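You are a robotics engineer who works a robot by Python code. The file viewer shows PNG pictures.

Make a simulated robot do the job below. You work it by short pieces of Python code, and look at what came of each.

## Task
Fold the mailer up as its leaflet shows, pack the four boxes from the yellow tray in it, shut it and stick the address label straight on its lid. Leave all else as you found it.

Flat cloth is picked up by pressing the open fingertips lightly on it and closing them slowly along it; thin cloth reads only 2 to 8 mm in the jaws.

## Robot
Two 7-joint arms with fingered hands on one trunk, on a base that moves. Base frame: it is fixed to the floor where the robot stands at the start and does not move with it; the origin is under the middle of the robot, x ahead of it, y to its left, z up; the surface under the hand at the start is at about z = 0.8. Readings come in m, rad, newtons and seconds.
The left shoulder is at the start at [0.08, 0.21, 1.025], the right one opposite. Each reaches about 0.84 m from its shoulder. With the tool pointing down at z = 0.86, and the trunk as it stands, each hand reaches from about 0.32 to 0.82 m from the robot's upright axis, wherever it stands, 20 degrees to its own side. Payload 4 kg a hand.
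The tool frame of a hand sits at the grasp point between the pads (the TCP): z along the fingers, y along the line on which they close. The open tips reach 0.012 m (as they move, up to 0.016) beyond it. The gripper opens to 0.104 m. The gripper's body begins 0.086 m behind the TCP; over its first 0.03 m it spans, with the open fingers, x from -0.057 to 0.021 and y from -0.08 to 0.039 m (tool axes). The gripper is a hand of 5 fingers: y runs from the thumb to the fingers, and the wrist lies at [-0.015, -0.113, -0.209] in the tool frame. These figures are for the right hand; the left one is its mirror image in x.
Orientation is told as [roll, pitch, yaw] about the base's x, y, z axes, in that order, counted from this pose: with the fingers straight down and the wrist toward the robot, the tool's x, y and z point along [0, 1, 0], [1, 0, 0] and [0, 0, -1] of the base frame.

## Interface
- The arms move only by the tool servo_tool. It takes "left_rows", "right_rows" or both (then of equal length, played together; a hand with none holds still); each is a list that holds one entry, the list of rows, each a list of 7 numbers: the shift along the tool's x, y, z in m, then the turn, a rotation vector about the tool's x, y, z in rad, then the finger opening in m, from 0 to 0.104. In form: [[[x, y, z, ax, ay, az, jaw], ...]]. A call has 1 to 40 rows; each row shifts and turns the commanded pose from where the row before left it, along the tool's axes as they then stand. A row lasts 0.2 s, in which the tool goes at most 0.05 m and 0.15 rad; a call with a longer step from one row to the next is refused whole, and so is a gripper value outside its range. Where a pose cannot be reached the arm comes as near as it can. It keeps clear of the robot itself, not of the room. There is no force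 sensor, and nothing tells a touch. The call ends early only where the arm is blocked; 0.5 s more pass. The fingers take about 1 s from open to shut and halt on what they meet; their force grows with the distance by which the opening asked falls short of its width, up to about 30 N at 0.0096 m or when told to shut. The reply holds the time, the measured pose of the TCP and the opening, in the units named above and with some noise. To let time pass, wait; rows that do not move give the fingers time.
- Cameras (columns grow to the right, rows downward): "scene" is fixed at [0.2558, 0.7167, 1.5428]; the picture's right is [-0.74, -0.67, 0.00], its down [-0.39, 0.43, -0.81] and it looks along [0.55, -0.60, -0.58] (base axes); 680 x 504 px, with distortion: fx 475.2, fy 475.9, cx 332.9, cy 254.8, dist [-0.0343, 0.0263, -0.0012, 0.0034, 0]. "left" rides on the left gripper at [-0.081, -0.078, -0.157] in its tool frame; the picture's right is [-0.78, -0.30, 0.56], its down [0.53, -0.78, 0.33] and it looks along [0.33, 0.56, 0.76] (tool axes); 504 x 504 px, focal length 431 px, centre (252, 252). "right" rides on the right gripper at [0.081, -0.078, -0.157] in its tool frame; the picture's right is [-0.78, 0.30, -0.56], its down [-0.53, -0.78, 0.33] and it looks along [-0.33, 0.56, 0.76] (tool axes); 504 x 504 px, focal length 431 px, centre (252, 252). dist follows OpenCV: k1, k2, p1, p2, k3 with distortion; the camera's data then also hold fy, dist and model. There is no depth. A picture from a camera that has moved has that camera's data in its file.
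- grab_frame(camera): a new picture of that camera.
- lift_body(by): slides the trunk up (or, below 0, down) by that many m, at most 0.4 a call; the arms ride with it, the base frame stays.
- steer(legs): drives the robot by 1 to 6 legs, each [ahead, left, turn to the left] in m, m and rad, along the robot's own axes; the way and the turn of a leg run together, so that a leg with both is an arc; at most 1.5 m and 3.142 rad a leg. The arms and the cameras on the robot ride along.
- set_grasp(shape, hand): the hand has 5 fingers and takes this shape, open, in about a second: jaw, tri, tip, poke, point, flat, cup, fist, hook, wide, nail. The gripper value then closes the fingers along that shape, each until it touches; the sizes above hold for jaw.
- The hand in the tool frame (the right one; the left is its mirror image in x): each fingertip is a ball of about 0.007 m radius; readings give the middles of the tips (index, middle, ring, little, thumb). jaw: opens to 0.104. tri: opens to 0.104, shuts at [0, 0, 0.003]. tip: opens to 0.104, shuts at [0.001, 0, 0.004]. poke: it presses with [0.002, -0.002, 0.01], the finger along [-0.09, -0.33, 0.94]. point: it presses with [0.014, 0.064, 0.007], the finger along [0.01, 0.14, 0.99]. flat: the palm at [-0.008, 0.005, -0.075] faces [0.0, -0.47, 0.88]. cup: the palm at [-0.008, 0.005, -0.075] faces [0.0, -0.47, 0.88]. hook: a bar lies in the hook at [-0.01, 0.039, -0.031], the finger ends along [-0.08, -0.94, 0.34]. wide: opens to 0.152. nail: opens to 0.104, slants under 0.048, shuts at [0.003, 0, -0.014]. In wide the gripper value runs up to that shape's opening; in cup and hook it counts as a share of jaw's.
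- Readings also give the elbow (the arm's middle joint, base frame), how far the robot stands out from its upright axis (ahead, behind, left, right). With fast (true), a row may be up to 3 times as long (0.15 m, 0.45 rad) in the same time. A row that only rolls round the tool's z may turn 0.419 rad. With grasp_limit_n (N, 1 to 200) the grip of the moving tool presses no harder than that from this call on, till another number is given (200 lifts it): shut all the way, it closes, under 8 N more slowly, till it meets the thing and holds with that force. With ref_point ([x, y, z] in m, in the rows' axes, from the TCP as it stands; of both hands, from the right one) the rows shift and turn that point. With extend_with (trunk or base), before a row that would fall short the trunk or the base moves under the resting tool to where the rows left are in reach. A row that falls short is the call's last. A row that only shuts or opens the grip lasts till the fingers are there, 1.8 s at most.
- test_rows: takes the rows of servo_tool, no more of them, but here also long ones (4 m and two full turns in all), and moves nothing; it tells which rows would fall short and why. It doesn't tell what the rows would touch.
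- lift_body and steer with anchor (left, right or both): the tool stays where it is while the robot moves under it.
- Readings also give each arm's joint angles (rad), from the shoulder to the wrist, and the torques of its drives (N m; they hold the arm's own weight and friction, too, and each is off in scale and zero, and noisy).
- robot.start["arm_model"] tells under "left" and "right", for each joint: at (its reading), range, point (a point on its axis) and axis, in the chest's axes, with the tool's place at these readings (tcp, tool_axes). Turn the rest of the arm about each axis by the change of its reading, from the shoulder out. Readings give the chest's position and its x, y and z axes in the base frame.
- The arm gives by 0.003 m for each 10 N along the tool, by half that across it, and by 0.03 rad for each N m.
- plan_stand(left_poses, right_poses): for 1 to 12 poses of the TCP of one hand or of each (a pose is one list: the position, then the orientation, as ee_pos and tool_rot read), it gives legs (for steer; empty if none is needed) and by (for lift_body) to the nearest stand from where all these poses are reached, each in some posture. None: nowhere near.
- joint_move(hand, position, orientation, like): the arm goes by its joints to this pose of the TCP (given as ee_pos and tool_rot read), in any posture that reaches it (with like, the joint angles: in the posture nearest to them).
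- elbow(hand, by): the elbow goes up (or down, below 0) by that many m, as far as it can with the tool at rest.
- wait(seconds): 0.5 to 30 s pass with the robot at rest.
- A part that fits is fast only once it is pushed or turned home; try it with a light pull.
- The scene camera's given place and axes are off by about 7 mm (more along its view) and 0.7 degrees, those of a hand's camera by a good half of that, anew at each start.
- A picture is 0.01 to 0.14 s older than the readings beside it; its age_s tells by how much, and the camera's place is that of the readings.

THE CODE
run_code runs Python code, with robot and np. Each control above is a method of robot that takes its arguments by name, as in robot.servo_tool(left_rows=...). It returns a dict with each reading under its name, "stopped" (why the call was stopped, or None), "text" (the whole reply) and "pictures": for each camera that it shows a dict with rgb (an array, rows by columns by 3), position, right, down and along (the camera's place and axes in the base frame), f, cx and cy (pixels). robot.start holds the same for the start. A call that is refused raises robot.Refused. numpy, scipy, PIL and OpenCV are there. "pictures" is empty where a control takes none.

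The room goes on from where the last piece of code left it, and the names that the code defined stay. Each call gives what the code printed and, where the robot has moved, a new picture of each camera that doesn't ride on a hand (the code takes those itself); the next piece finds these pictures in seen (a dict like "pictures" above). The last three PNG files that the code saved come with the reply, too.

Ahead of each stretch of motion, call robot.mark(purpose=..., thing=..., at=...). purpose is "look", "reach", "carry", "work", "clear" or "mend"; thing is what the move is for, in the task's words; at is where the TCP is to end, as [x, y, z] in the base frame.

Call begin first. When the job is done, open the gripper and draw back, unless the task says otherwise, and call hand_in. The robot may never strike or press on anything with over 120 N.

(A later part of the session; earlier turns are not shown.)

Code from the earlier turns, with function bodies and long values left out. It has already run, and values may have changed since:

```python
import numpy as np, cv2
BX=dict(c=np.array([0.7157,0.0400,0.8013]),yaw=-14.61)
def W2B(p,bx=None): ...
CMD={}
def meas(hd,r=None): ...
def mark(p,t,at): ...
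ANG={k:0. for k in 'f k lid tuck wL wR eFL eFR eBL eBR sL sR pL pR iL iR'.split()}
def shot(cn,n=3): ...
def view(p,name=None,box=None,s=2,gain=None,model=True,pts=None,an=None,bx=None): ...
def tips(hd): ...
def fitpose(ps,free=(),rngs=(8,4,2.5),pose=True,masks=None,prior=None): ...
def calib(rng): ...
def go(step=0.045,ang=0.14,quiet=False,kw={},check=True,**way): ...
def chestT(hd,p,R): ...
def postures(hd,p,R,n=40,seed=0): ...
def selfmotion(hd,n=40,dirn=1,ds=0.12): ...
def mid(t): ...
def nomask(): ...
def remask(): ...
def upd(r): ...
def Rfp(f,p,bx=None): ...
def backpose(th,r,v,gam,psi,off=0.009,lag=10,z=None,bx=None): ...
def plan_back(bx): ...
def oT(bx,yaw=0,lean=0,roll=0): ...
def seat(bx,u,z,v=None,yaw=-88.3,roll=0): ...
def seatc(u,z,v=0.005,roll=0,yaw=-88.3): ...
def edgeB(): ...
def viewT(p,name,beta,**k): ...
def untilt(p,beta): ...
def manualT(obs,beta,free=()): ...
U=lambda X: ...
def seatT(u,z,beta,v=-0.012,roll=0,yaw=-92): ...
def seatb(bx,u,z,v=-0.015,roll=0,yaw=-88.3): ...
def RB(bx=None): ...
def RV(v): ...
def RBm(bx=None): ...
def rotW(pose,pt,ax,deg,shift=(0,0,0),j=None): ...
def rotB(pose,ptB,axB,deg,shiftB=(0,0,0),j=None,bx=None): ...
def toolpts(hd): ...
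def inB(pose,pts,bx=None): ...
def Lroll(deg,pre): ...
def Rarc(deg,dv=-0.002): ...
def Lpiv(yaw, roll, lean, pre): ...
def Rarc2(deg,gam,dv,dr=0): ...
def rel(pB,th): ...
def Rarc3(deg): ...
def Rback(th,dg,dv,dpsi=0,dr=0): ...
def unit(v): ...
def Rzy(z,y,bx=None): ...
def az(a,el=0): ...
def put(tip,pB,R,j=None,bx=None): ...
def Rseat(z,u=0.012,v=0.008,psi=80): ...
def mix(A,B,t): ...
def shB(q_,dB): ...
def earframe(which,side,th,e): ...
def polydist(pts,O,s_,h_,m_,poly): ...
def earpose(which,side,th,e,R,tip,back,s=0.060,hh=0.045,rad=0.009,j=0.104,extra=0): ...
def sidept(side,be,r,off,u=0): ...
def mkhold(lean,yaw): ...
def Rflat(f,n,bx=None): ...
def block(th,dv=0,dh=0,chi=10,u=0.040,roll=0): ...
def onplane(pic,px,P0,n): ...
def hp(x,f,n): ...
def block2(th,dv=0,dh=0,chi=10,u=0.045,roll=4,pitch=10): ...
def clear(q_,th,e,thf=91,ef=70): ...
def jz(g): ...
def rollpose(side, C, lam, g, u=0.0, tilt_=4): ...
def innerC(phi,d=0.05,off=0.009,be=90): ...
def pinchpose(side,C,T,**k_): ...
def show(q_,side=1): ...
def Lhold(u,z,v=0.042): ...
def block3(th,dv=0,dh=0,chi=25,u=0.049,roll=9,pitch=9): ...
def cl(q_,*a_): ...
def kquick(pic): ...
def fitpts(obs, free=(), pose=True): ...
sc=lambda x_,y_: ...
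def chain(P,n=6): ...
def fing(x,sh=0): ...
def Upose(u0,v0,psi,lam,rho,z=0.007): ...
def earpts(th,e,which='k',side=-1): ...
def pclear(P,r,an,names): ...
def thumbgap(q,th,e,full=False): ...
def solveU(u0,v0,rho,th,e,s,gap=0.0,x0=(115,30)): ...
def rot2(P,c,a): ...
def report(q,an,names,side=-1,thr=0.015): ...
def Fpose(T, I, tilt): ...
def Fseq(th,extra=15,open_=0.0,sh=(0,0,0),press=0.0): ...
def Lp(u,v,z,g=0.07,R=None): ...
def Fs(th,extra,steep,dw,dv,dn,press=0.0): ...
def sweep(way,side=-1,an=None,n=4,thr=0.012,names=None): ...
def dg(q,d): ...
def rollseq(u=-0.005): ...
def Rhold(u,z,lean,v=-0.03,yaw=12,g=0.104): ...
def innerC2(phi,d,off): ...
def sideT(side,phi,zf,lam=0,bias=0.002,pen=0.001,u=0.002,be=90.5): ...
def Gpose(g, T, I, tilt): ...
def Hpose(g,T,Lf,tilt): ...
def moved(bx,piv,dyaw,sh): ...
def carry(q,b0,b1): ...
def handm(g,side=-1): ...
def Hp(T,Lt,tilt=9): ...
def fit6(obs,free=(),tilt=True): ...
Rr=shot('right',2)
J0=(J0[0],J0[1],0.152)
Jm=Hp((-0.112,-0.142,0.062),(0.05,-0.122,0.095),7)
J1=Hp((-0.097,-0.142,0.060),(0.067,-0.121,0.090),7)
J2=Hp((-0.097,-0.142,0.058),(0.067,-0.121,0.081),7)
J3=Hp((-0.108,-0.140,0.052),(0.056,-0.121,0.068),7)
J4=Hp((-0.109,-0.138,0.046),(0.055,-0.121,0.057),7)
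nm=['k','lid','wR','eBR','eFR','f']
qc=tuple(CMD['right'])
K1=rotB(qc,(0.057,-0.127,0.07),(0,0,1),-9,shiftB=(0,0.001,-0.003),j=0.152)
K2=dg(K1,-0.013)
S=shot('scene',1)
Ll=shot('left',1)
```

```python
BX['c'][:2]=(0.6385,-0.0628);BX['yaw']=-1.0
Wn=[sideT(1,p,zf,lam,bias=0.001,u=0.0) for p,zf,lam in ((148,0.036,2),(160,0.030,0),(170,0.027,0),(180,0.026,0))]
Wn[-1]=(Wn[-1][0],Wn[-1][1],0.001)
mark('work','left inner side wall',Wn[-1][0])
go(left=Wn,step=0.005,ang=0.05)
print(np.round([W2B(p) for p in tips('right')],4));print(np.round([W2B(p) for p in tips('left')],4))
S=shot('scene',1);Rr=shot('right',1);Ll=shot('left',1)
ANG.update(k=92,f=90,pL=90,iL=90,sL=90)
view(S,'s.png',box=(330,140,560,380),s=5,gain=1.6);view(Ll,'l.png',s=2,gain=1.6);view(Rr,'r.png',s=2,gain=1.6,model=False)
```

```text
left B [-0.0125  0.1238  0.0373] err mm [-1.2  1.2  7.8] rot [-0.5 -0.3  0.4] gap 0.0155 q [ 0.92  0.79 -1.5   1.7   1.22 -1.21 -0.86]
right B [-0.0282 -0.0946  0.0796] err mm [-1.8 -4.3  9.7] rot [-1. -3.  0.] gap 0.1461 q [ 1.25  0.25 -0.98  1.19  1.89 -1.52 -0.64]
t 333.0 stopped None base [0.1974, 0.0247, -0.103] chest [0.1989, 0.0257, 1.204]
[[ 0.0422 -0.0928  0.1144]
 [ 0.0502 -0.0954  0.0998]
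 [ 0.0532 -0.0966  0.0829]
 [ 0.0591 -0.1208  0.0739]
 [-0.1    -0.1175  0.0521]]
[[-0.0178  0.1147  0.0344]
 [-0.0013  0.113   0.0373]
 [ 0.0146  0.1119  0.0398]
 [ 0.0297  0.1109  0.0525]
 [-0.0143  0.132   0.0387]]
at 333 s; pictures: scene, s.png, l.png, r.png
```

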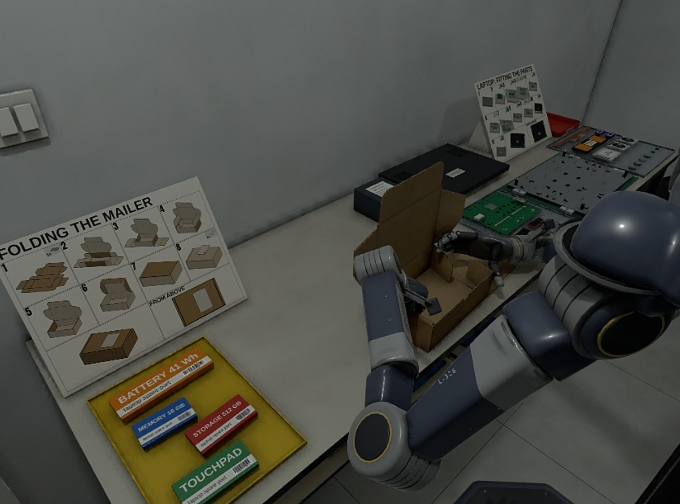

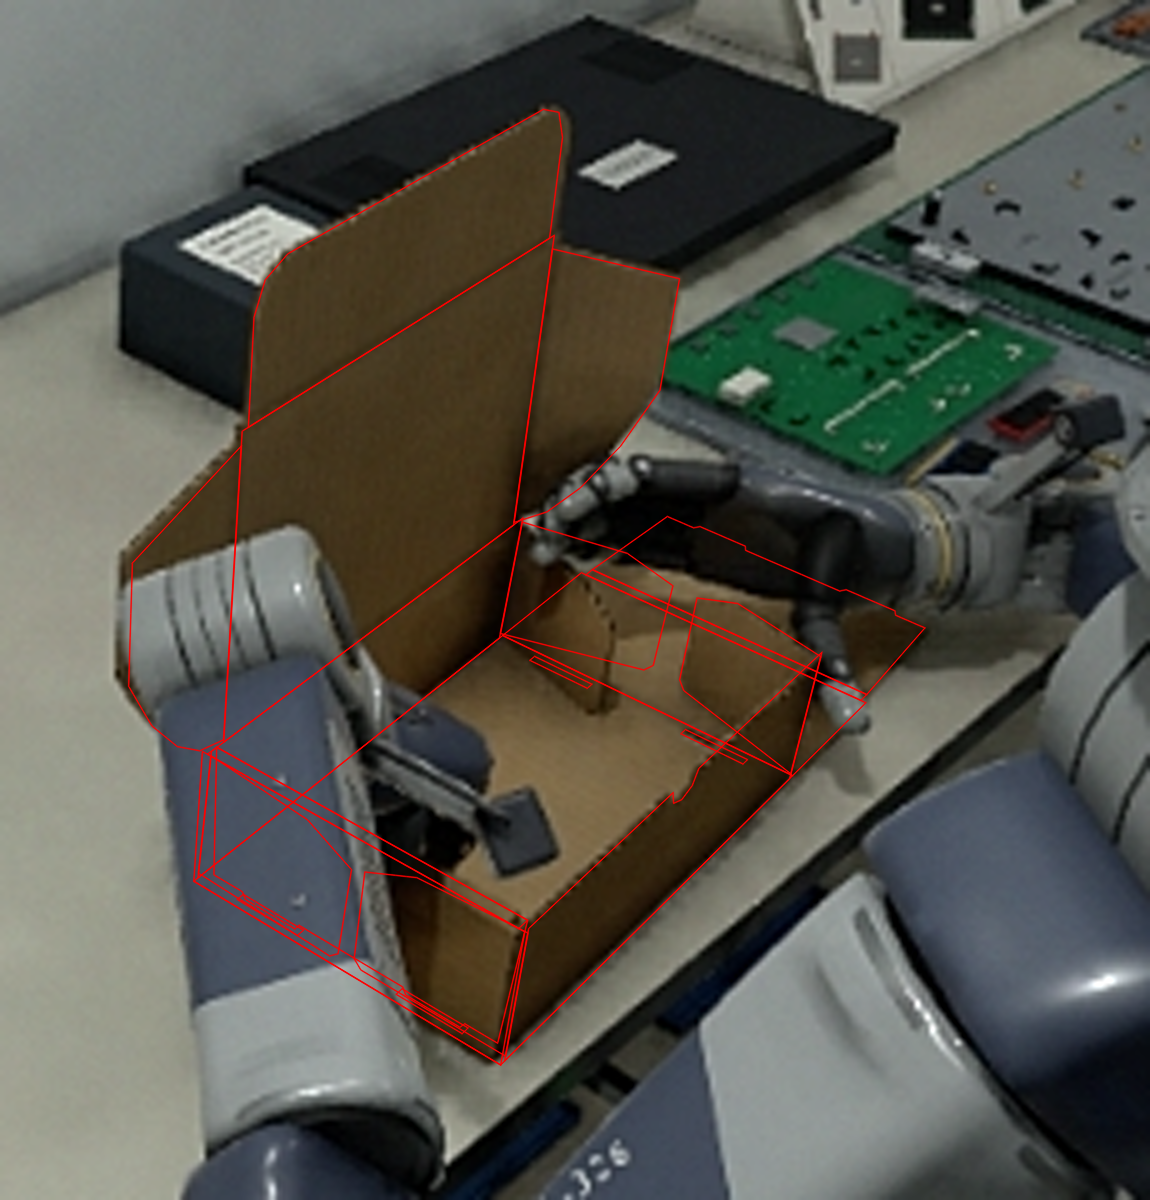

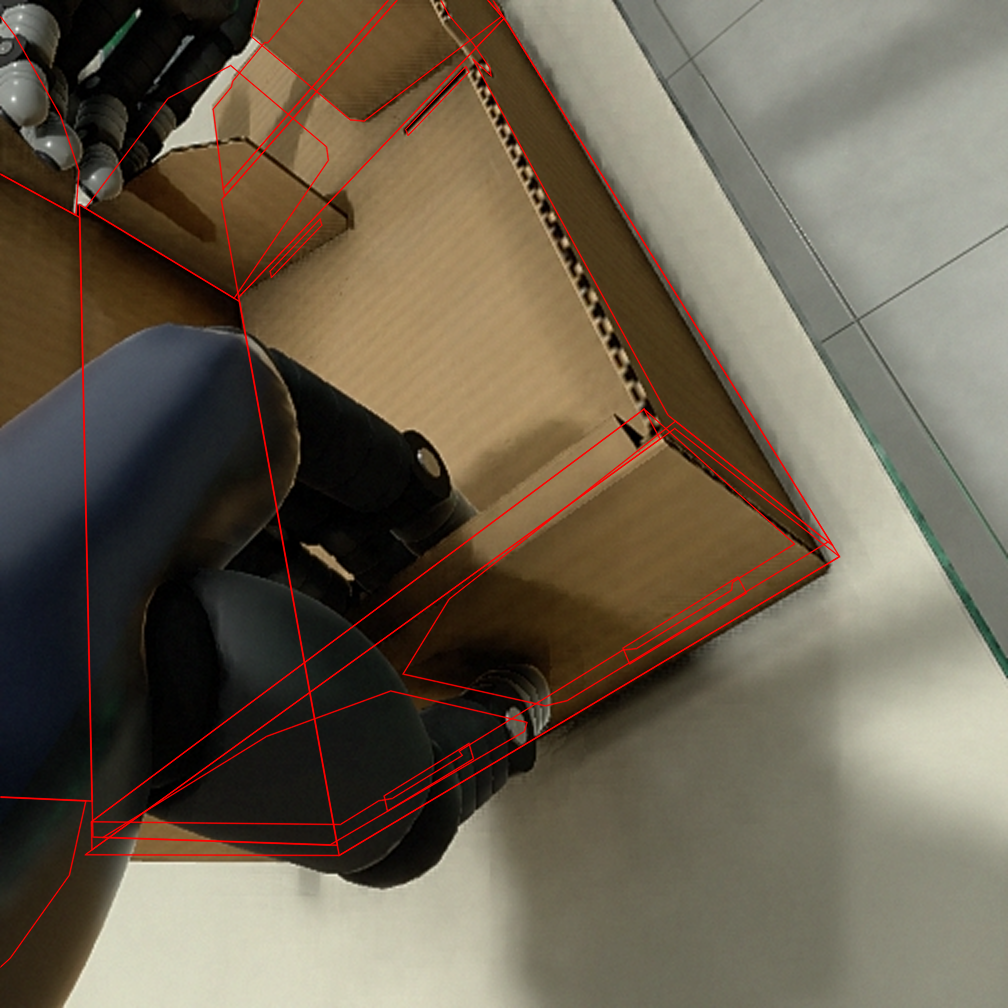

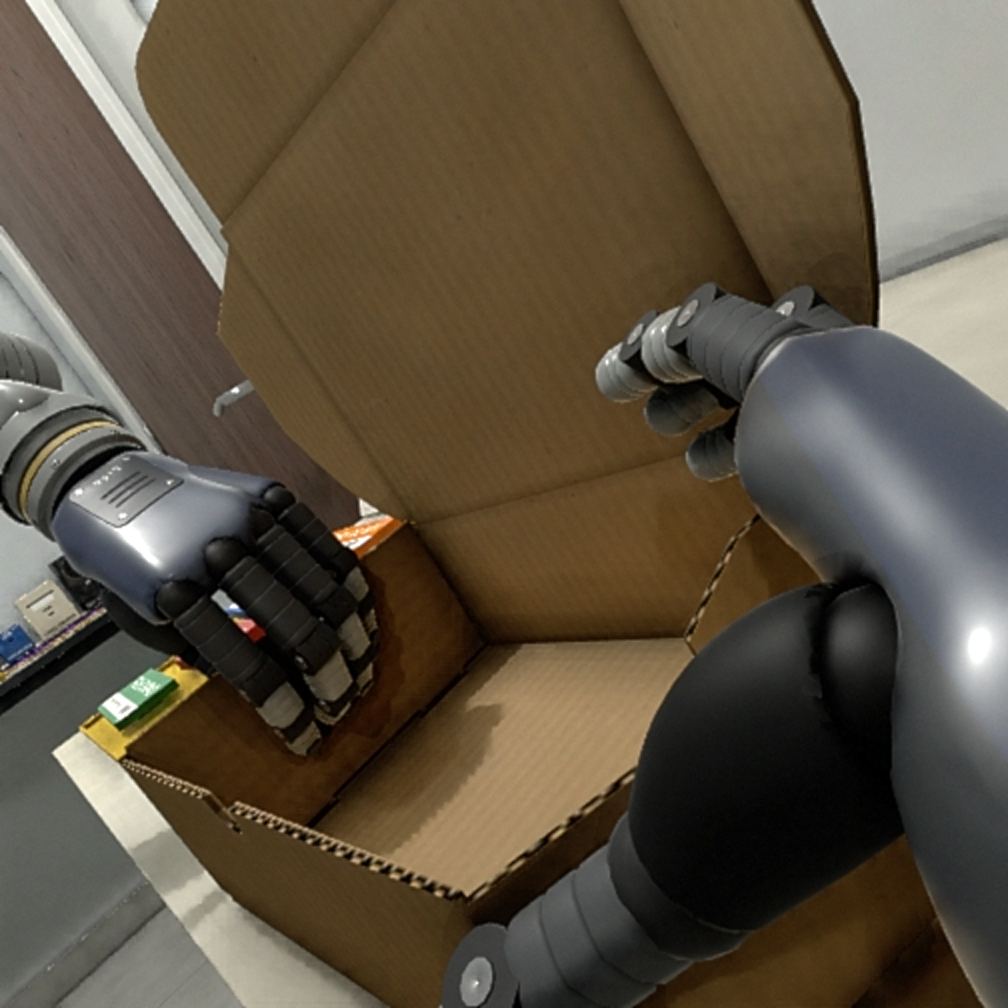

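```python
view(Rr,'r0.png',box=(130,290,270,440),s=8,model=False,gain=2.4)
ql=tuple(CMD['left']);q=shB(ql,(0,0.001,0.007));q=(q[0],q[1],0.036)
mark('clear','left side wall',q[0])
go(left=[q],step=0.004)
print(np.round([W2B(p) for p in tips('left')],4))
Rr=shot('right',2);Ll=shot('left',2)
view(Rr,'r1.png',box=(130,290,270,440),s=8,model=False,gain=2.4);view(Ll,'l.png',s=2,gain=1.6,model=False)
```

```text
left B [-0.0123  0.1231  0.0364] err mm [-1.  -0.5 -0.1] rot [-0.2 -0.2  0.2] gap 0.0384 q [ 0.92  0.79 -1.49  1.7   1.22 -1.22 -0.86]
right B [-0.0278 -0.093   0.0788] err mm [-1.5 -2.7  8.9] rot [-0.7 -3.1 -0.4] gap 0.1451 q [ 1.26  0.24 -0.98  1.19  1.89 -1.52 -0.64]
t 334.7 stopped None base [0.1974, 0.0248, -0.103] chest [0.2017, 0.0263, 1.2033]
[[-0.0185  0.0967  0.0322]
 [-0.0014  0.0953  0.0328]
 [ 0.0155  0.097   0.0382]
 [ 0.0286  0.0957  0.0513]
 [-0.0123  0.1498  0.0333]]
at 335 s; pictures: scene, r0.png, r1.png, l.png
```

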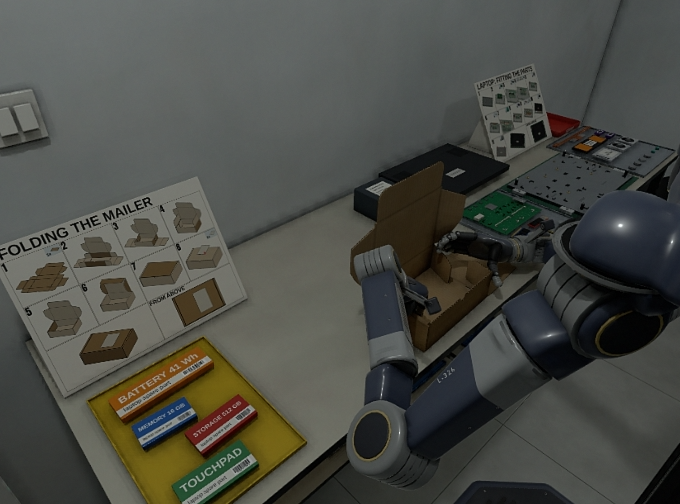

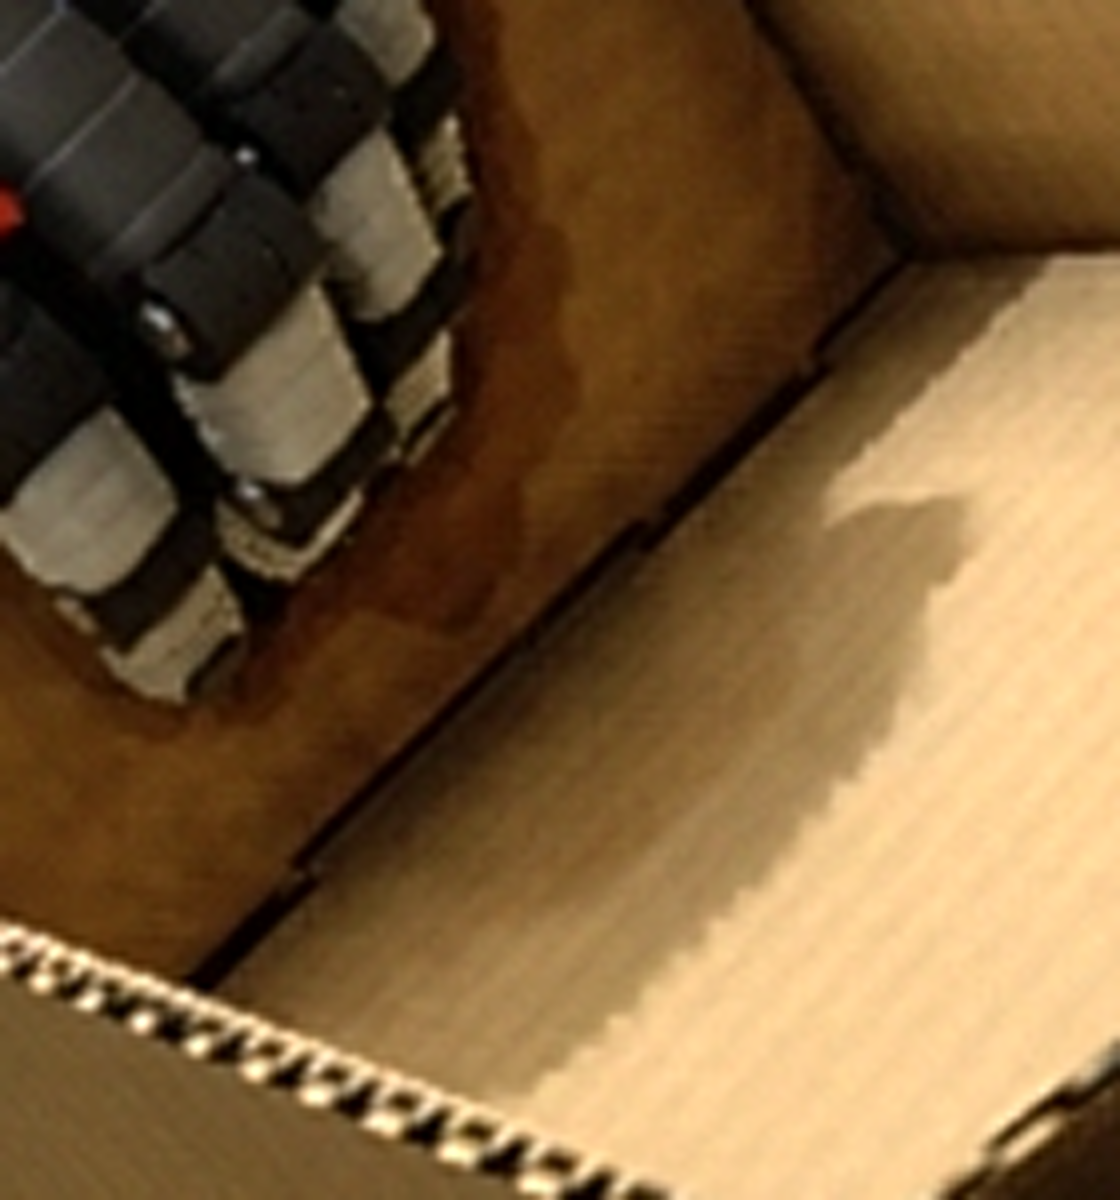

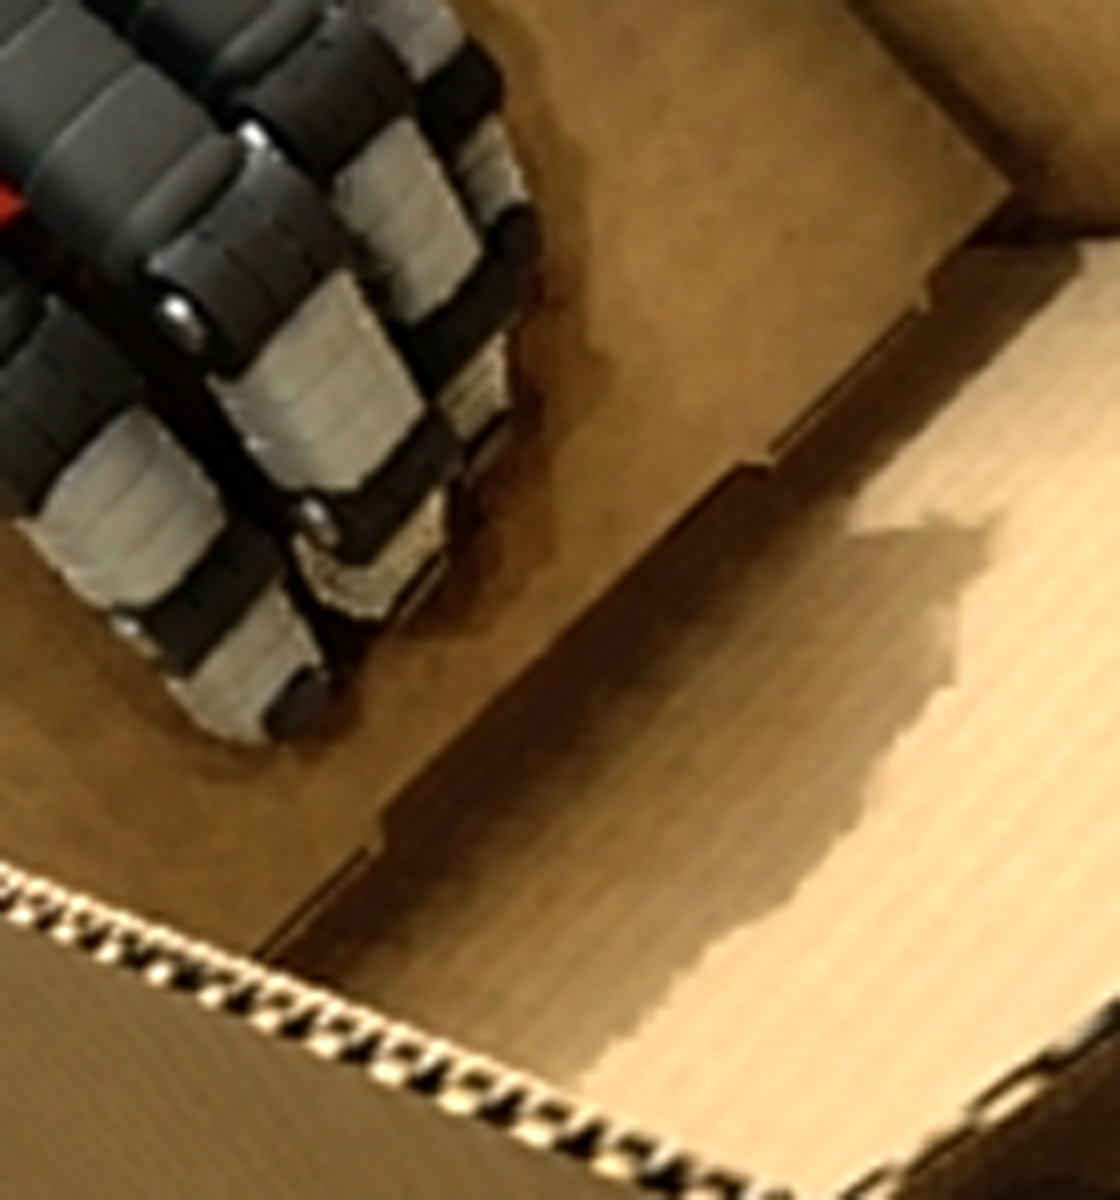

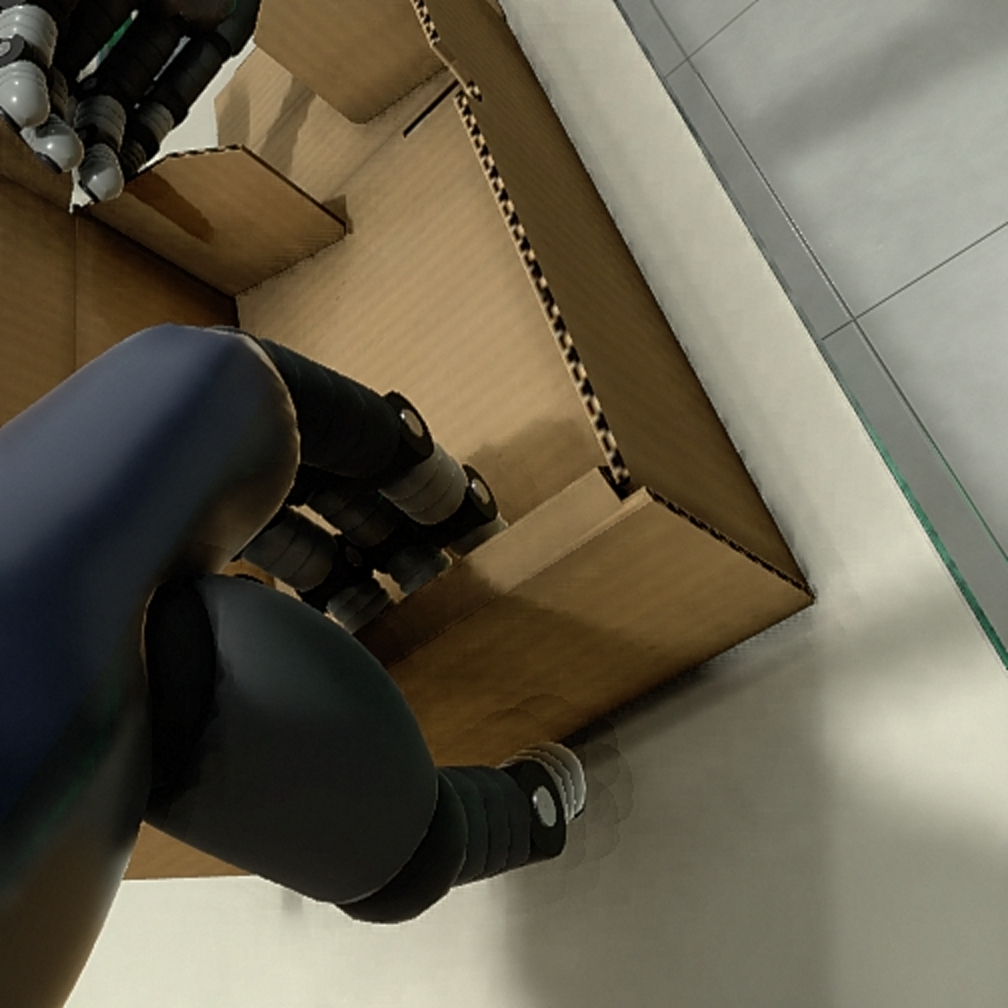

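```python
BX['c']=BX['c']+RBm()@np.array([0.001,0.001,0])
P1=rollpose(1,(0.100,0.020),0,0.024,u=0.004);P2=rollpose(1,(0.1145,0.014),0,0.002,u=0.004);P3=rollpose(1,(0.1155,0.007),0,0.0,u=0.004)
mark('work','left inner side wall',P3[0])
go(left=[P1,P2,P3,None],step=0.005,ang=0.05)
print(np.round([W2B(p) for p in tips('right')],4));print(np.round([W2B(p) for p in tips('left')],4))
Rr=shot('right',4);Ll=shot('left',1)
view(Rr,'r1.png',box=(140,300,270,430),s=9,model=False,gain=3.0);view(Ll,'l.png',s=2,gain=1.6,model=False)
```

```text
left B [-0.0077  0.1217  0.0232] err mm [-0.5 -0.8 13.5] rot [-1.1 -0.6  0.1] gap 0.0191 q [ 0.92  0.77 -1.51  1.65  1.23 -1.17 -0.92]
right B [-0.0299 -0.0927  0.0729] err mm [-2.6 -1.5  3. ] rot [-0.2  0.1 -0.3] gap 0.1418 q [ 1.26  0.24 -0.98  1.18  1.87 -1.51 -0.6 ]
t 336.8 stopped None base [0.1973, 0.0248, -0.103] chest [0.2007, 0.026, 1.2031]
[[ 0.0371 -0.0897  0.1029]
 [ 0.0456 -0.0907  0.0874]
 [ 0.0491 -0.0943  0.0719]
 [ 0.054  -0.1161  0.0588]
 [-0.0959 -0.1087  0.0514]]
[[-0.0132  0.1086  0.0204]
 [ 0.0029  0.1072  0.0224]
 [ 0.0201  0.1076  0.0277]
 [ 0.0337  0.1072  0.0382]
 [-0.0098  0.1254  0.025 ]]
at 337 s; pictures: scene, r1.png, l.png
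```

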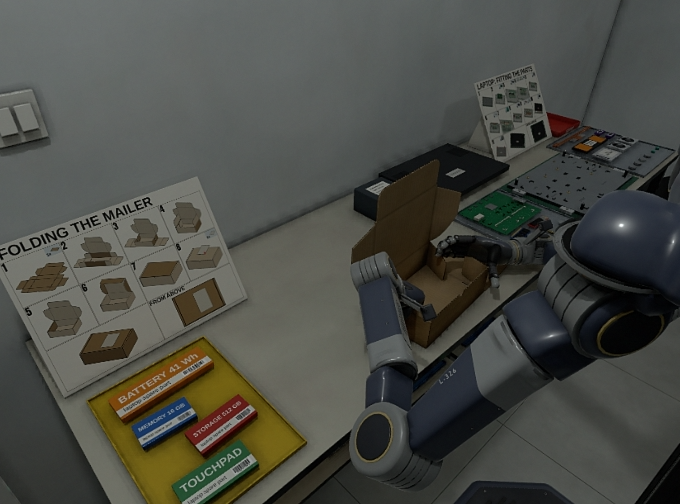

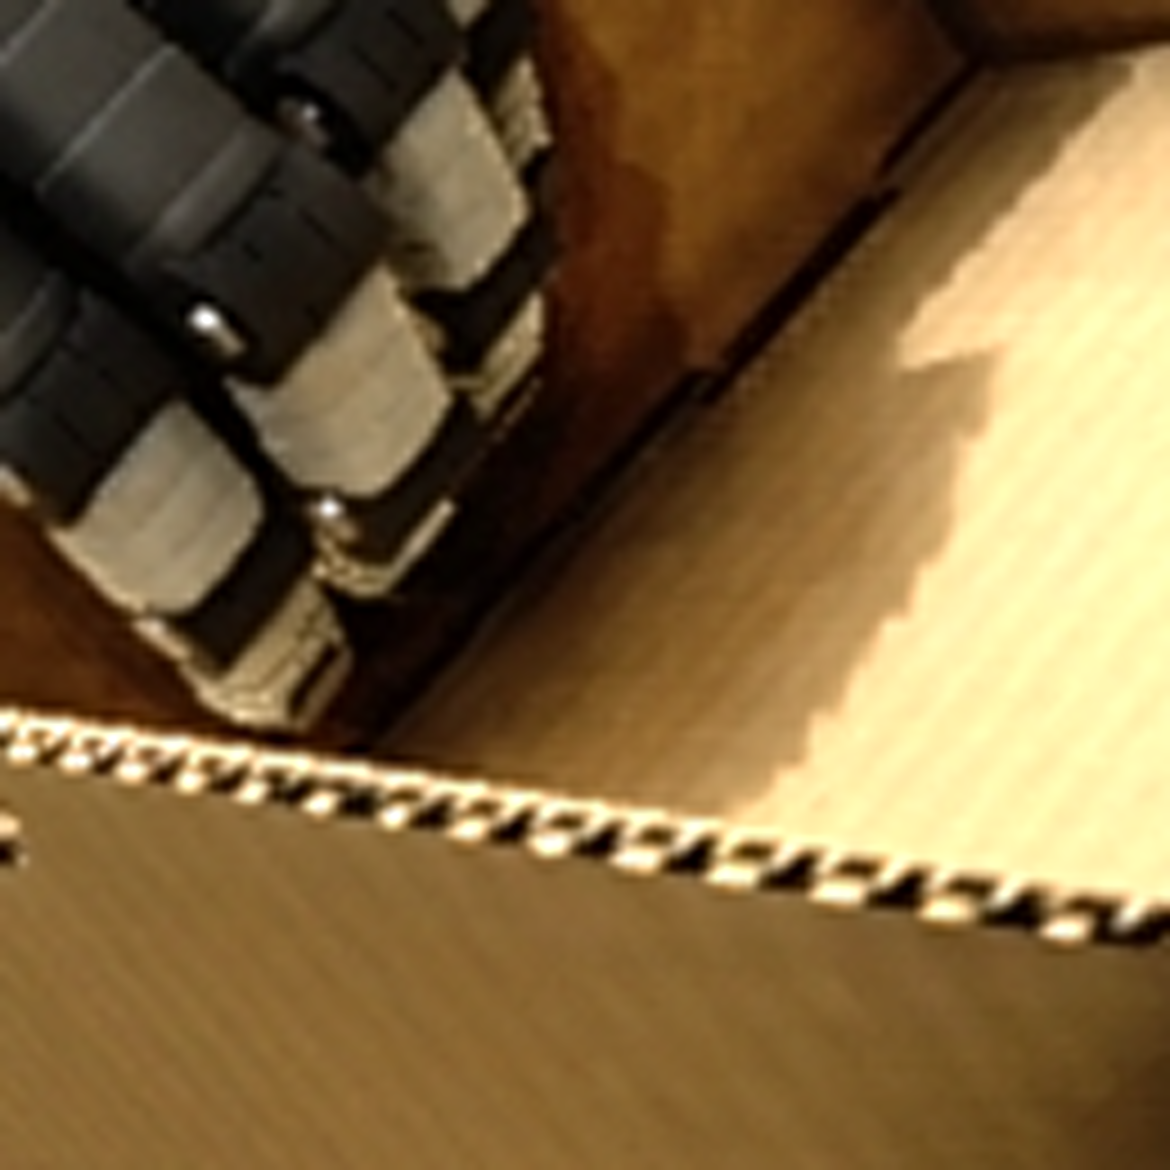

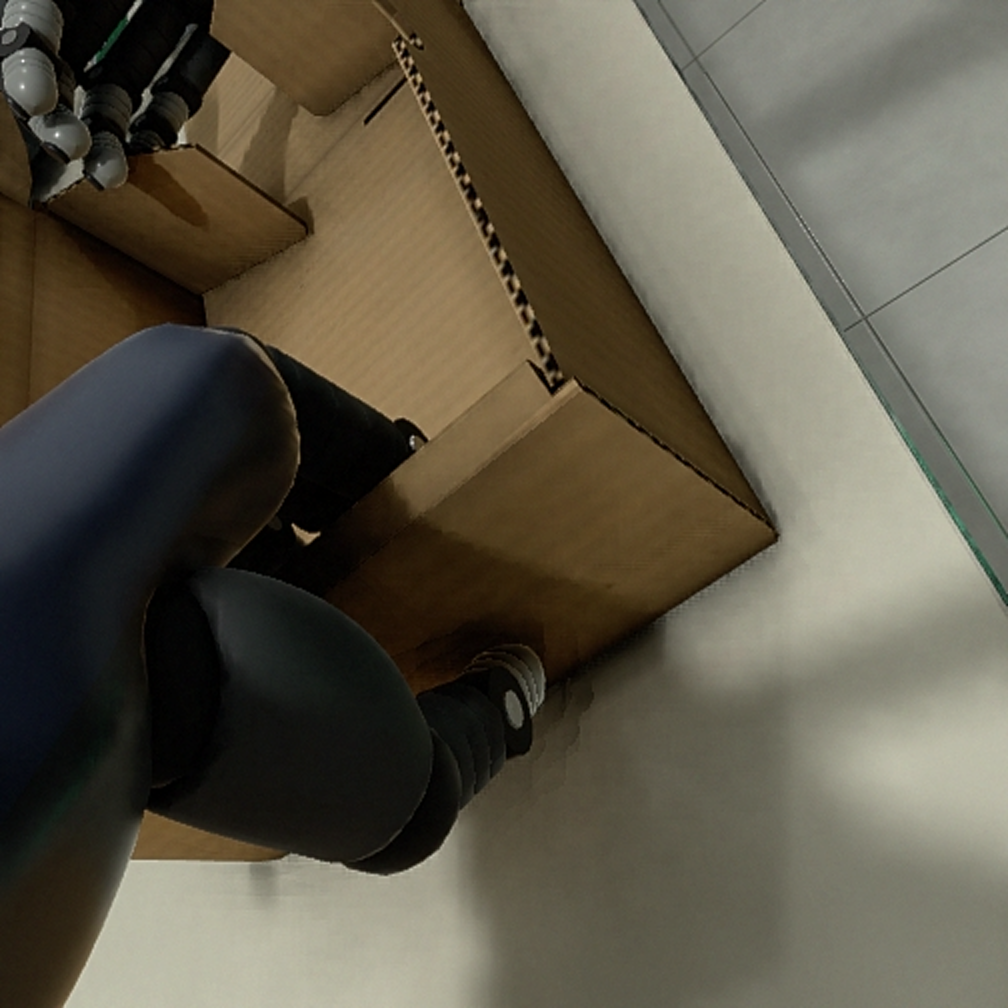

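```python
R_before=Rr
qm=meas('left');ql=tuple(CMD['left'])
q=shB(ql,(0,-0.0055,0.010));q=(q[0],q[1],0.02)
go(left=[(shB(ql,(0,-0.003,0.004))[0],ql[1],0.012),q],step=0.005)
print(np.round([W2B(p) for p in tips('left')],4))
Rr=shot('right',4);Ll=shot('left',1)
view(Rr,'r1.png',box=(140,300,270,430),s=9,model=False,gain=3.0);view(Ll,'l.png',s=2,gain=1.6,model=False)
```

```text
left B [-0.0069  0.1172  0.0206] err mm [0.4 0.2 0.9] rot [-0.2 -0.2  0.3] gap 0.0218 q [ 0.9   0.78 -1.51  1.65  1.22 -1.18 -0.89]
right B [-0.0276 -0.0925  0.0718] err mm [-0.3 -1.2  1.9] rot [-0.3  0.3 -0.1] gap 0.1389 q [ 1.26  0.24 -0.98  1.19  1.87 -1.51 -0.6 ]
t 338.1 stopped None base [0.1974, 0.0248, -0.103] chest [0.2025, 0.0259, 1.2036]
[[-0.0126  0.1023  0.0172]
 [ 0.0032  0.1015  0.0199]
 [ 0.0211  0.1021  0.0235]
 [ 0.0359  0.1017  0.0357]
 [-0.0082  0.125   0.021 ]]
at 338 s; pictures: scene, r1.png, l.png
```

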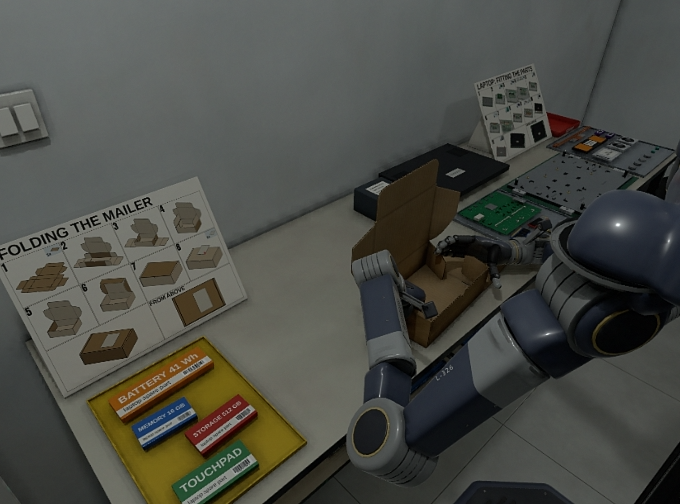

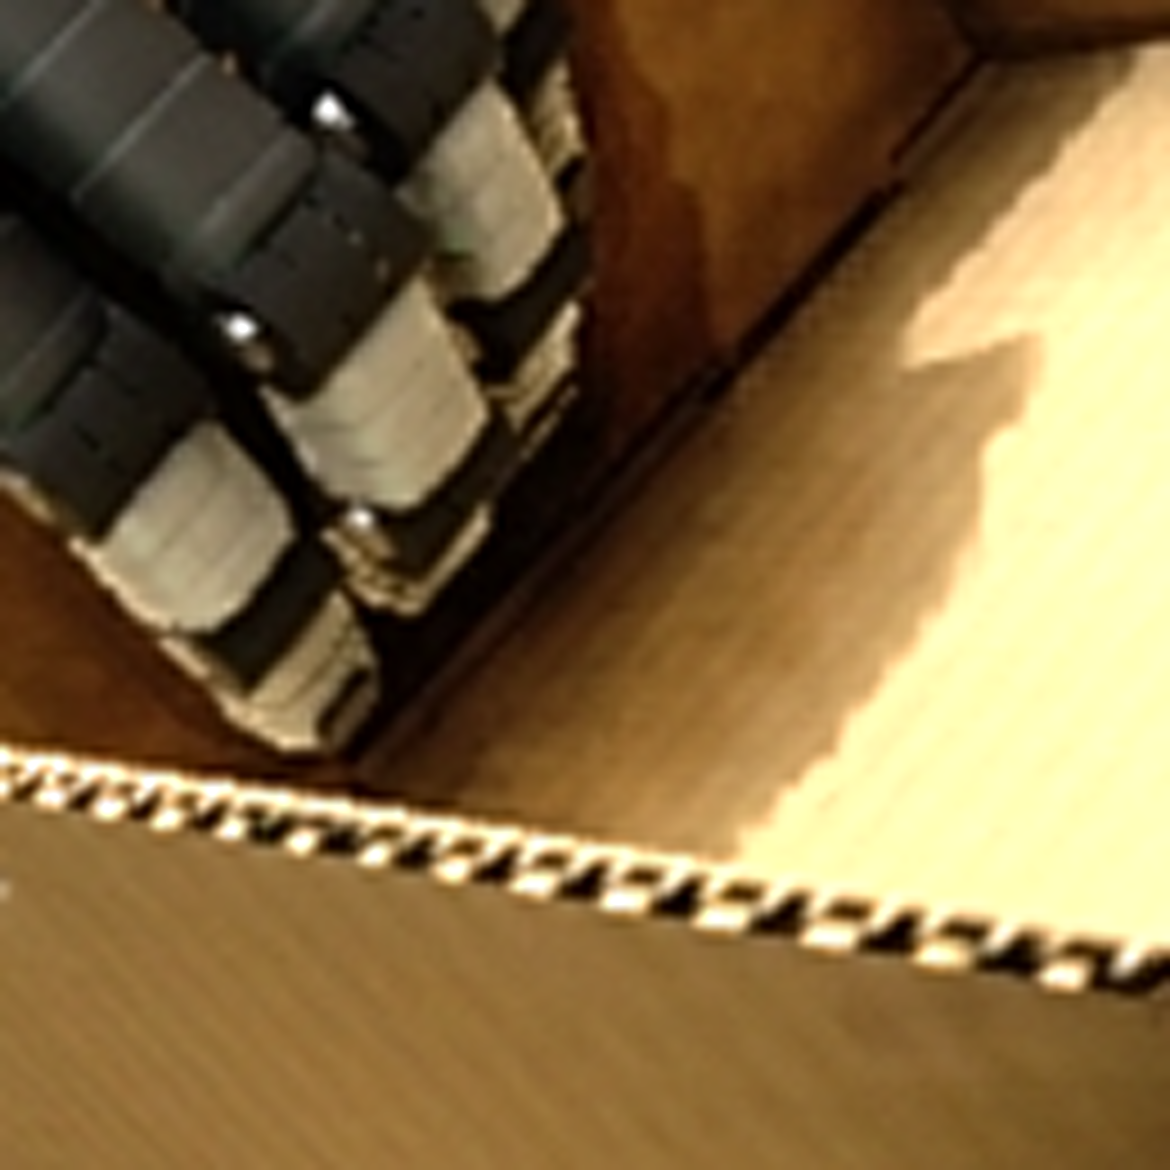

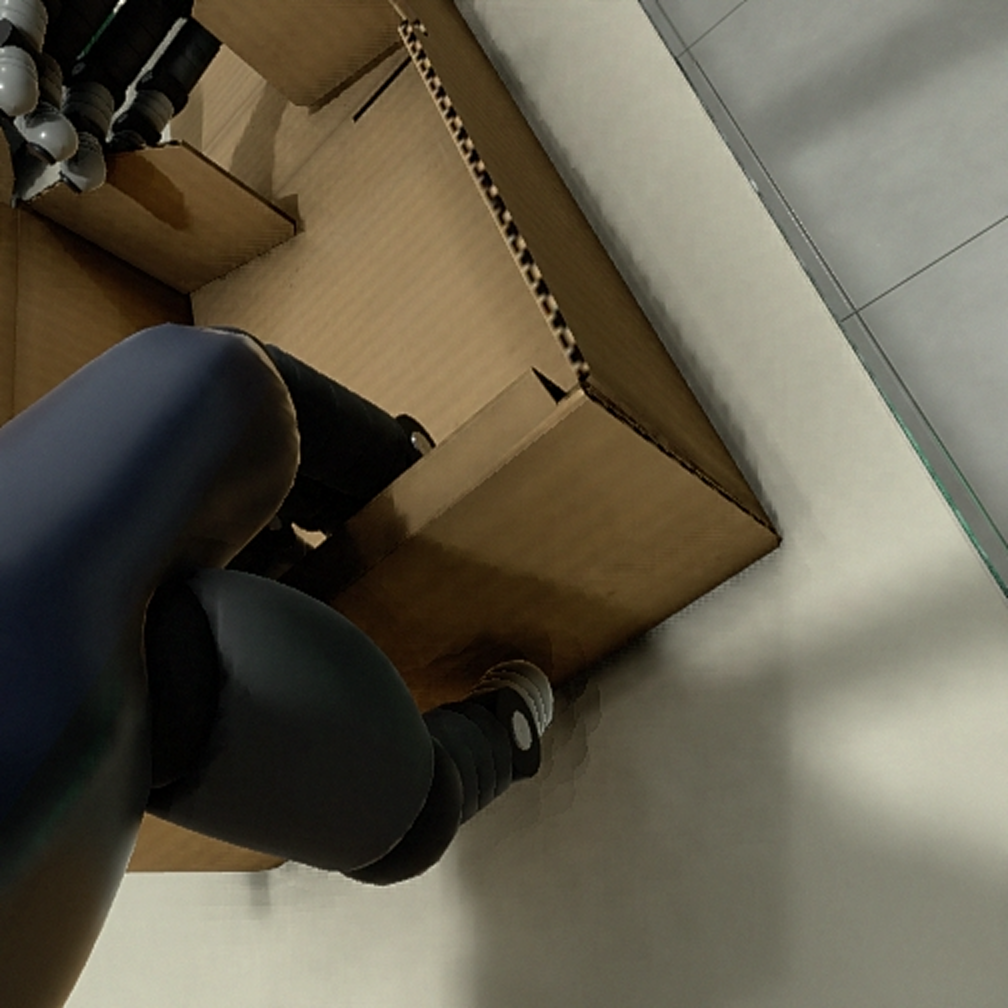

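```python
ql=tuple(CMD['left']);q=shB(ql,(0,0.0,0.008));q=(q[0],q[1],0.045)
qc=tuple(CMD['right']);e1=shB(qc,(-0.008,-0.012,0.012));e1=(e1[0],e1[1],0.152);e2=shB(qc,(-0.015,-0.075,0.045));e2=(e2[0],e2[1],0.152)
mark('clear','mailer walls',e2[0])
go(left=[q,None],right=[e1,e2],step=[0.008,0.03])
print(np.round([W2B(p) for p in tips('left')],4))
S=shot('scene',3);Rr=shot('right',3);Ll=shot('left',2)
BX['c'][:2]=(0.645,-0.069);BX['yaw']=-1;ANG.update(k=88,f=88,eBR=72,eFR=72,sL=90,pL=90,iL=90)
fitpose([S],free=('k','lid','f'),rngs=(12,7,4))
fitpose([S,Rr,Ll],free=('k','lid','f','eBR','eFR','sL'),rngs=(6,3,2.5))
view(S,'s.png',box=(330,140,560,380),s=5,gain=1.6);view(Rr,'r1.png',s=2,model=False,gain=1.8);view(Ll,'l.png',s=2,gain=1.6)
```

```text
left B [-0.0083  0.116   0.0287] err mm [-1.1 -1.   1. ] rot [-0.2 -0.2  0.3] gap 0.045 q [ 0.89  0.79 -1.5   1.67  1.22 -1.19 -0.87]
right B [-0.041  -0.1688  0.1174] err mm [ 1.3 -2.6  2.5] rot [-0.1  0.3  0. ] gap 0.1519 q [ 1.34  0.37 -0.93  1.2   1.94 -1.64 -0.47]
t 340.6 stopped None base [0.1974, 0.0248, -0.103] chest [0.2027, 0.0254, 1.2041]
[[-0.0137  0.0871  0.0245]
 [ 0.0029  0.0862  0.0262]
 [ 0.02    0.0864  0.031 ]
 [ 0.0331  0.0841  0.0441]
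 [-0.0085  0.1471  0.0257]]
fit [378] {'c': array([ 0.6542, -0.055 ,  0.8022]), 'yaw': np.float64(-1.8315559743234273)} {'k': 84.2, 'lid': -2.8, 'f': 80.6} rms 0.58
fit [367, 214, 103] {'c': array([ 0.6537, -0.0541,  0.8022]), 'yaw': np.float64(-1.7653458074979091)} {'k': 83.5, 'lid': -1.3, 'f': 81.5, 'eBR': 79.7, 'eFR': 71.5, 'sL': 89.8} rms 0.88
at 341 s; pictures: scene, s.png, r1.png, l.png
```

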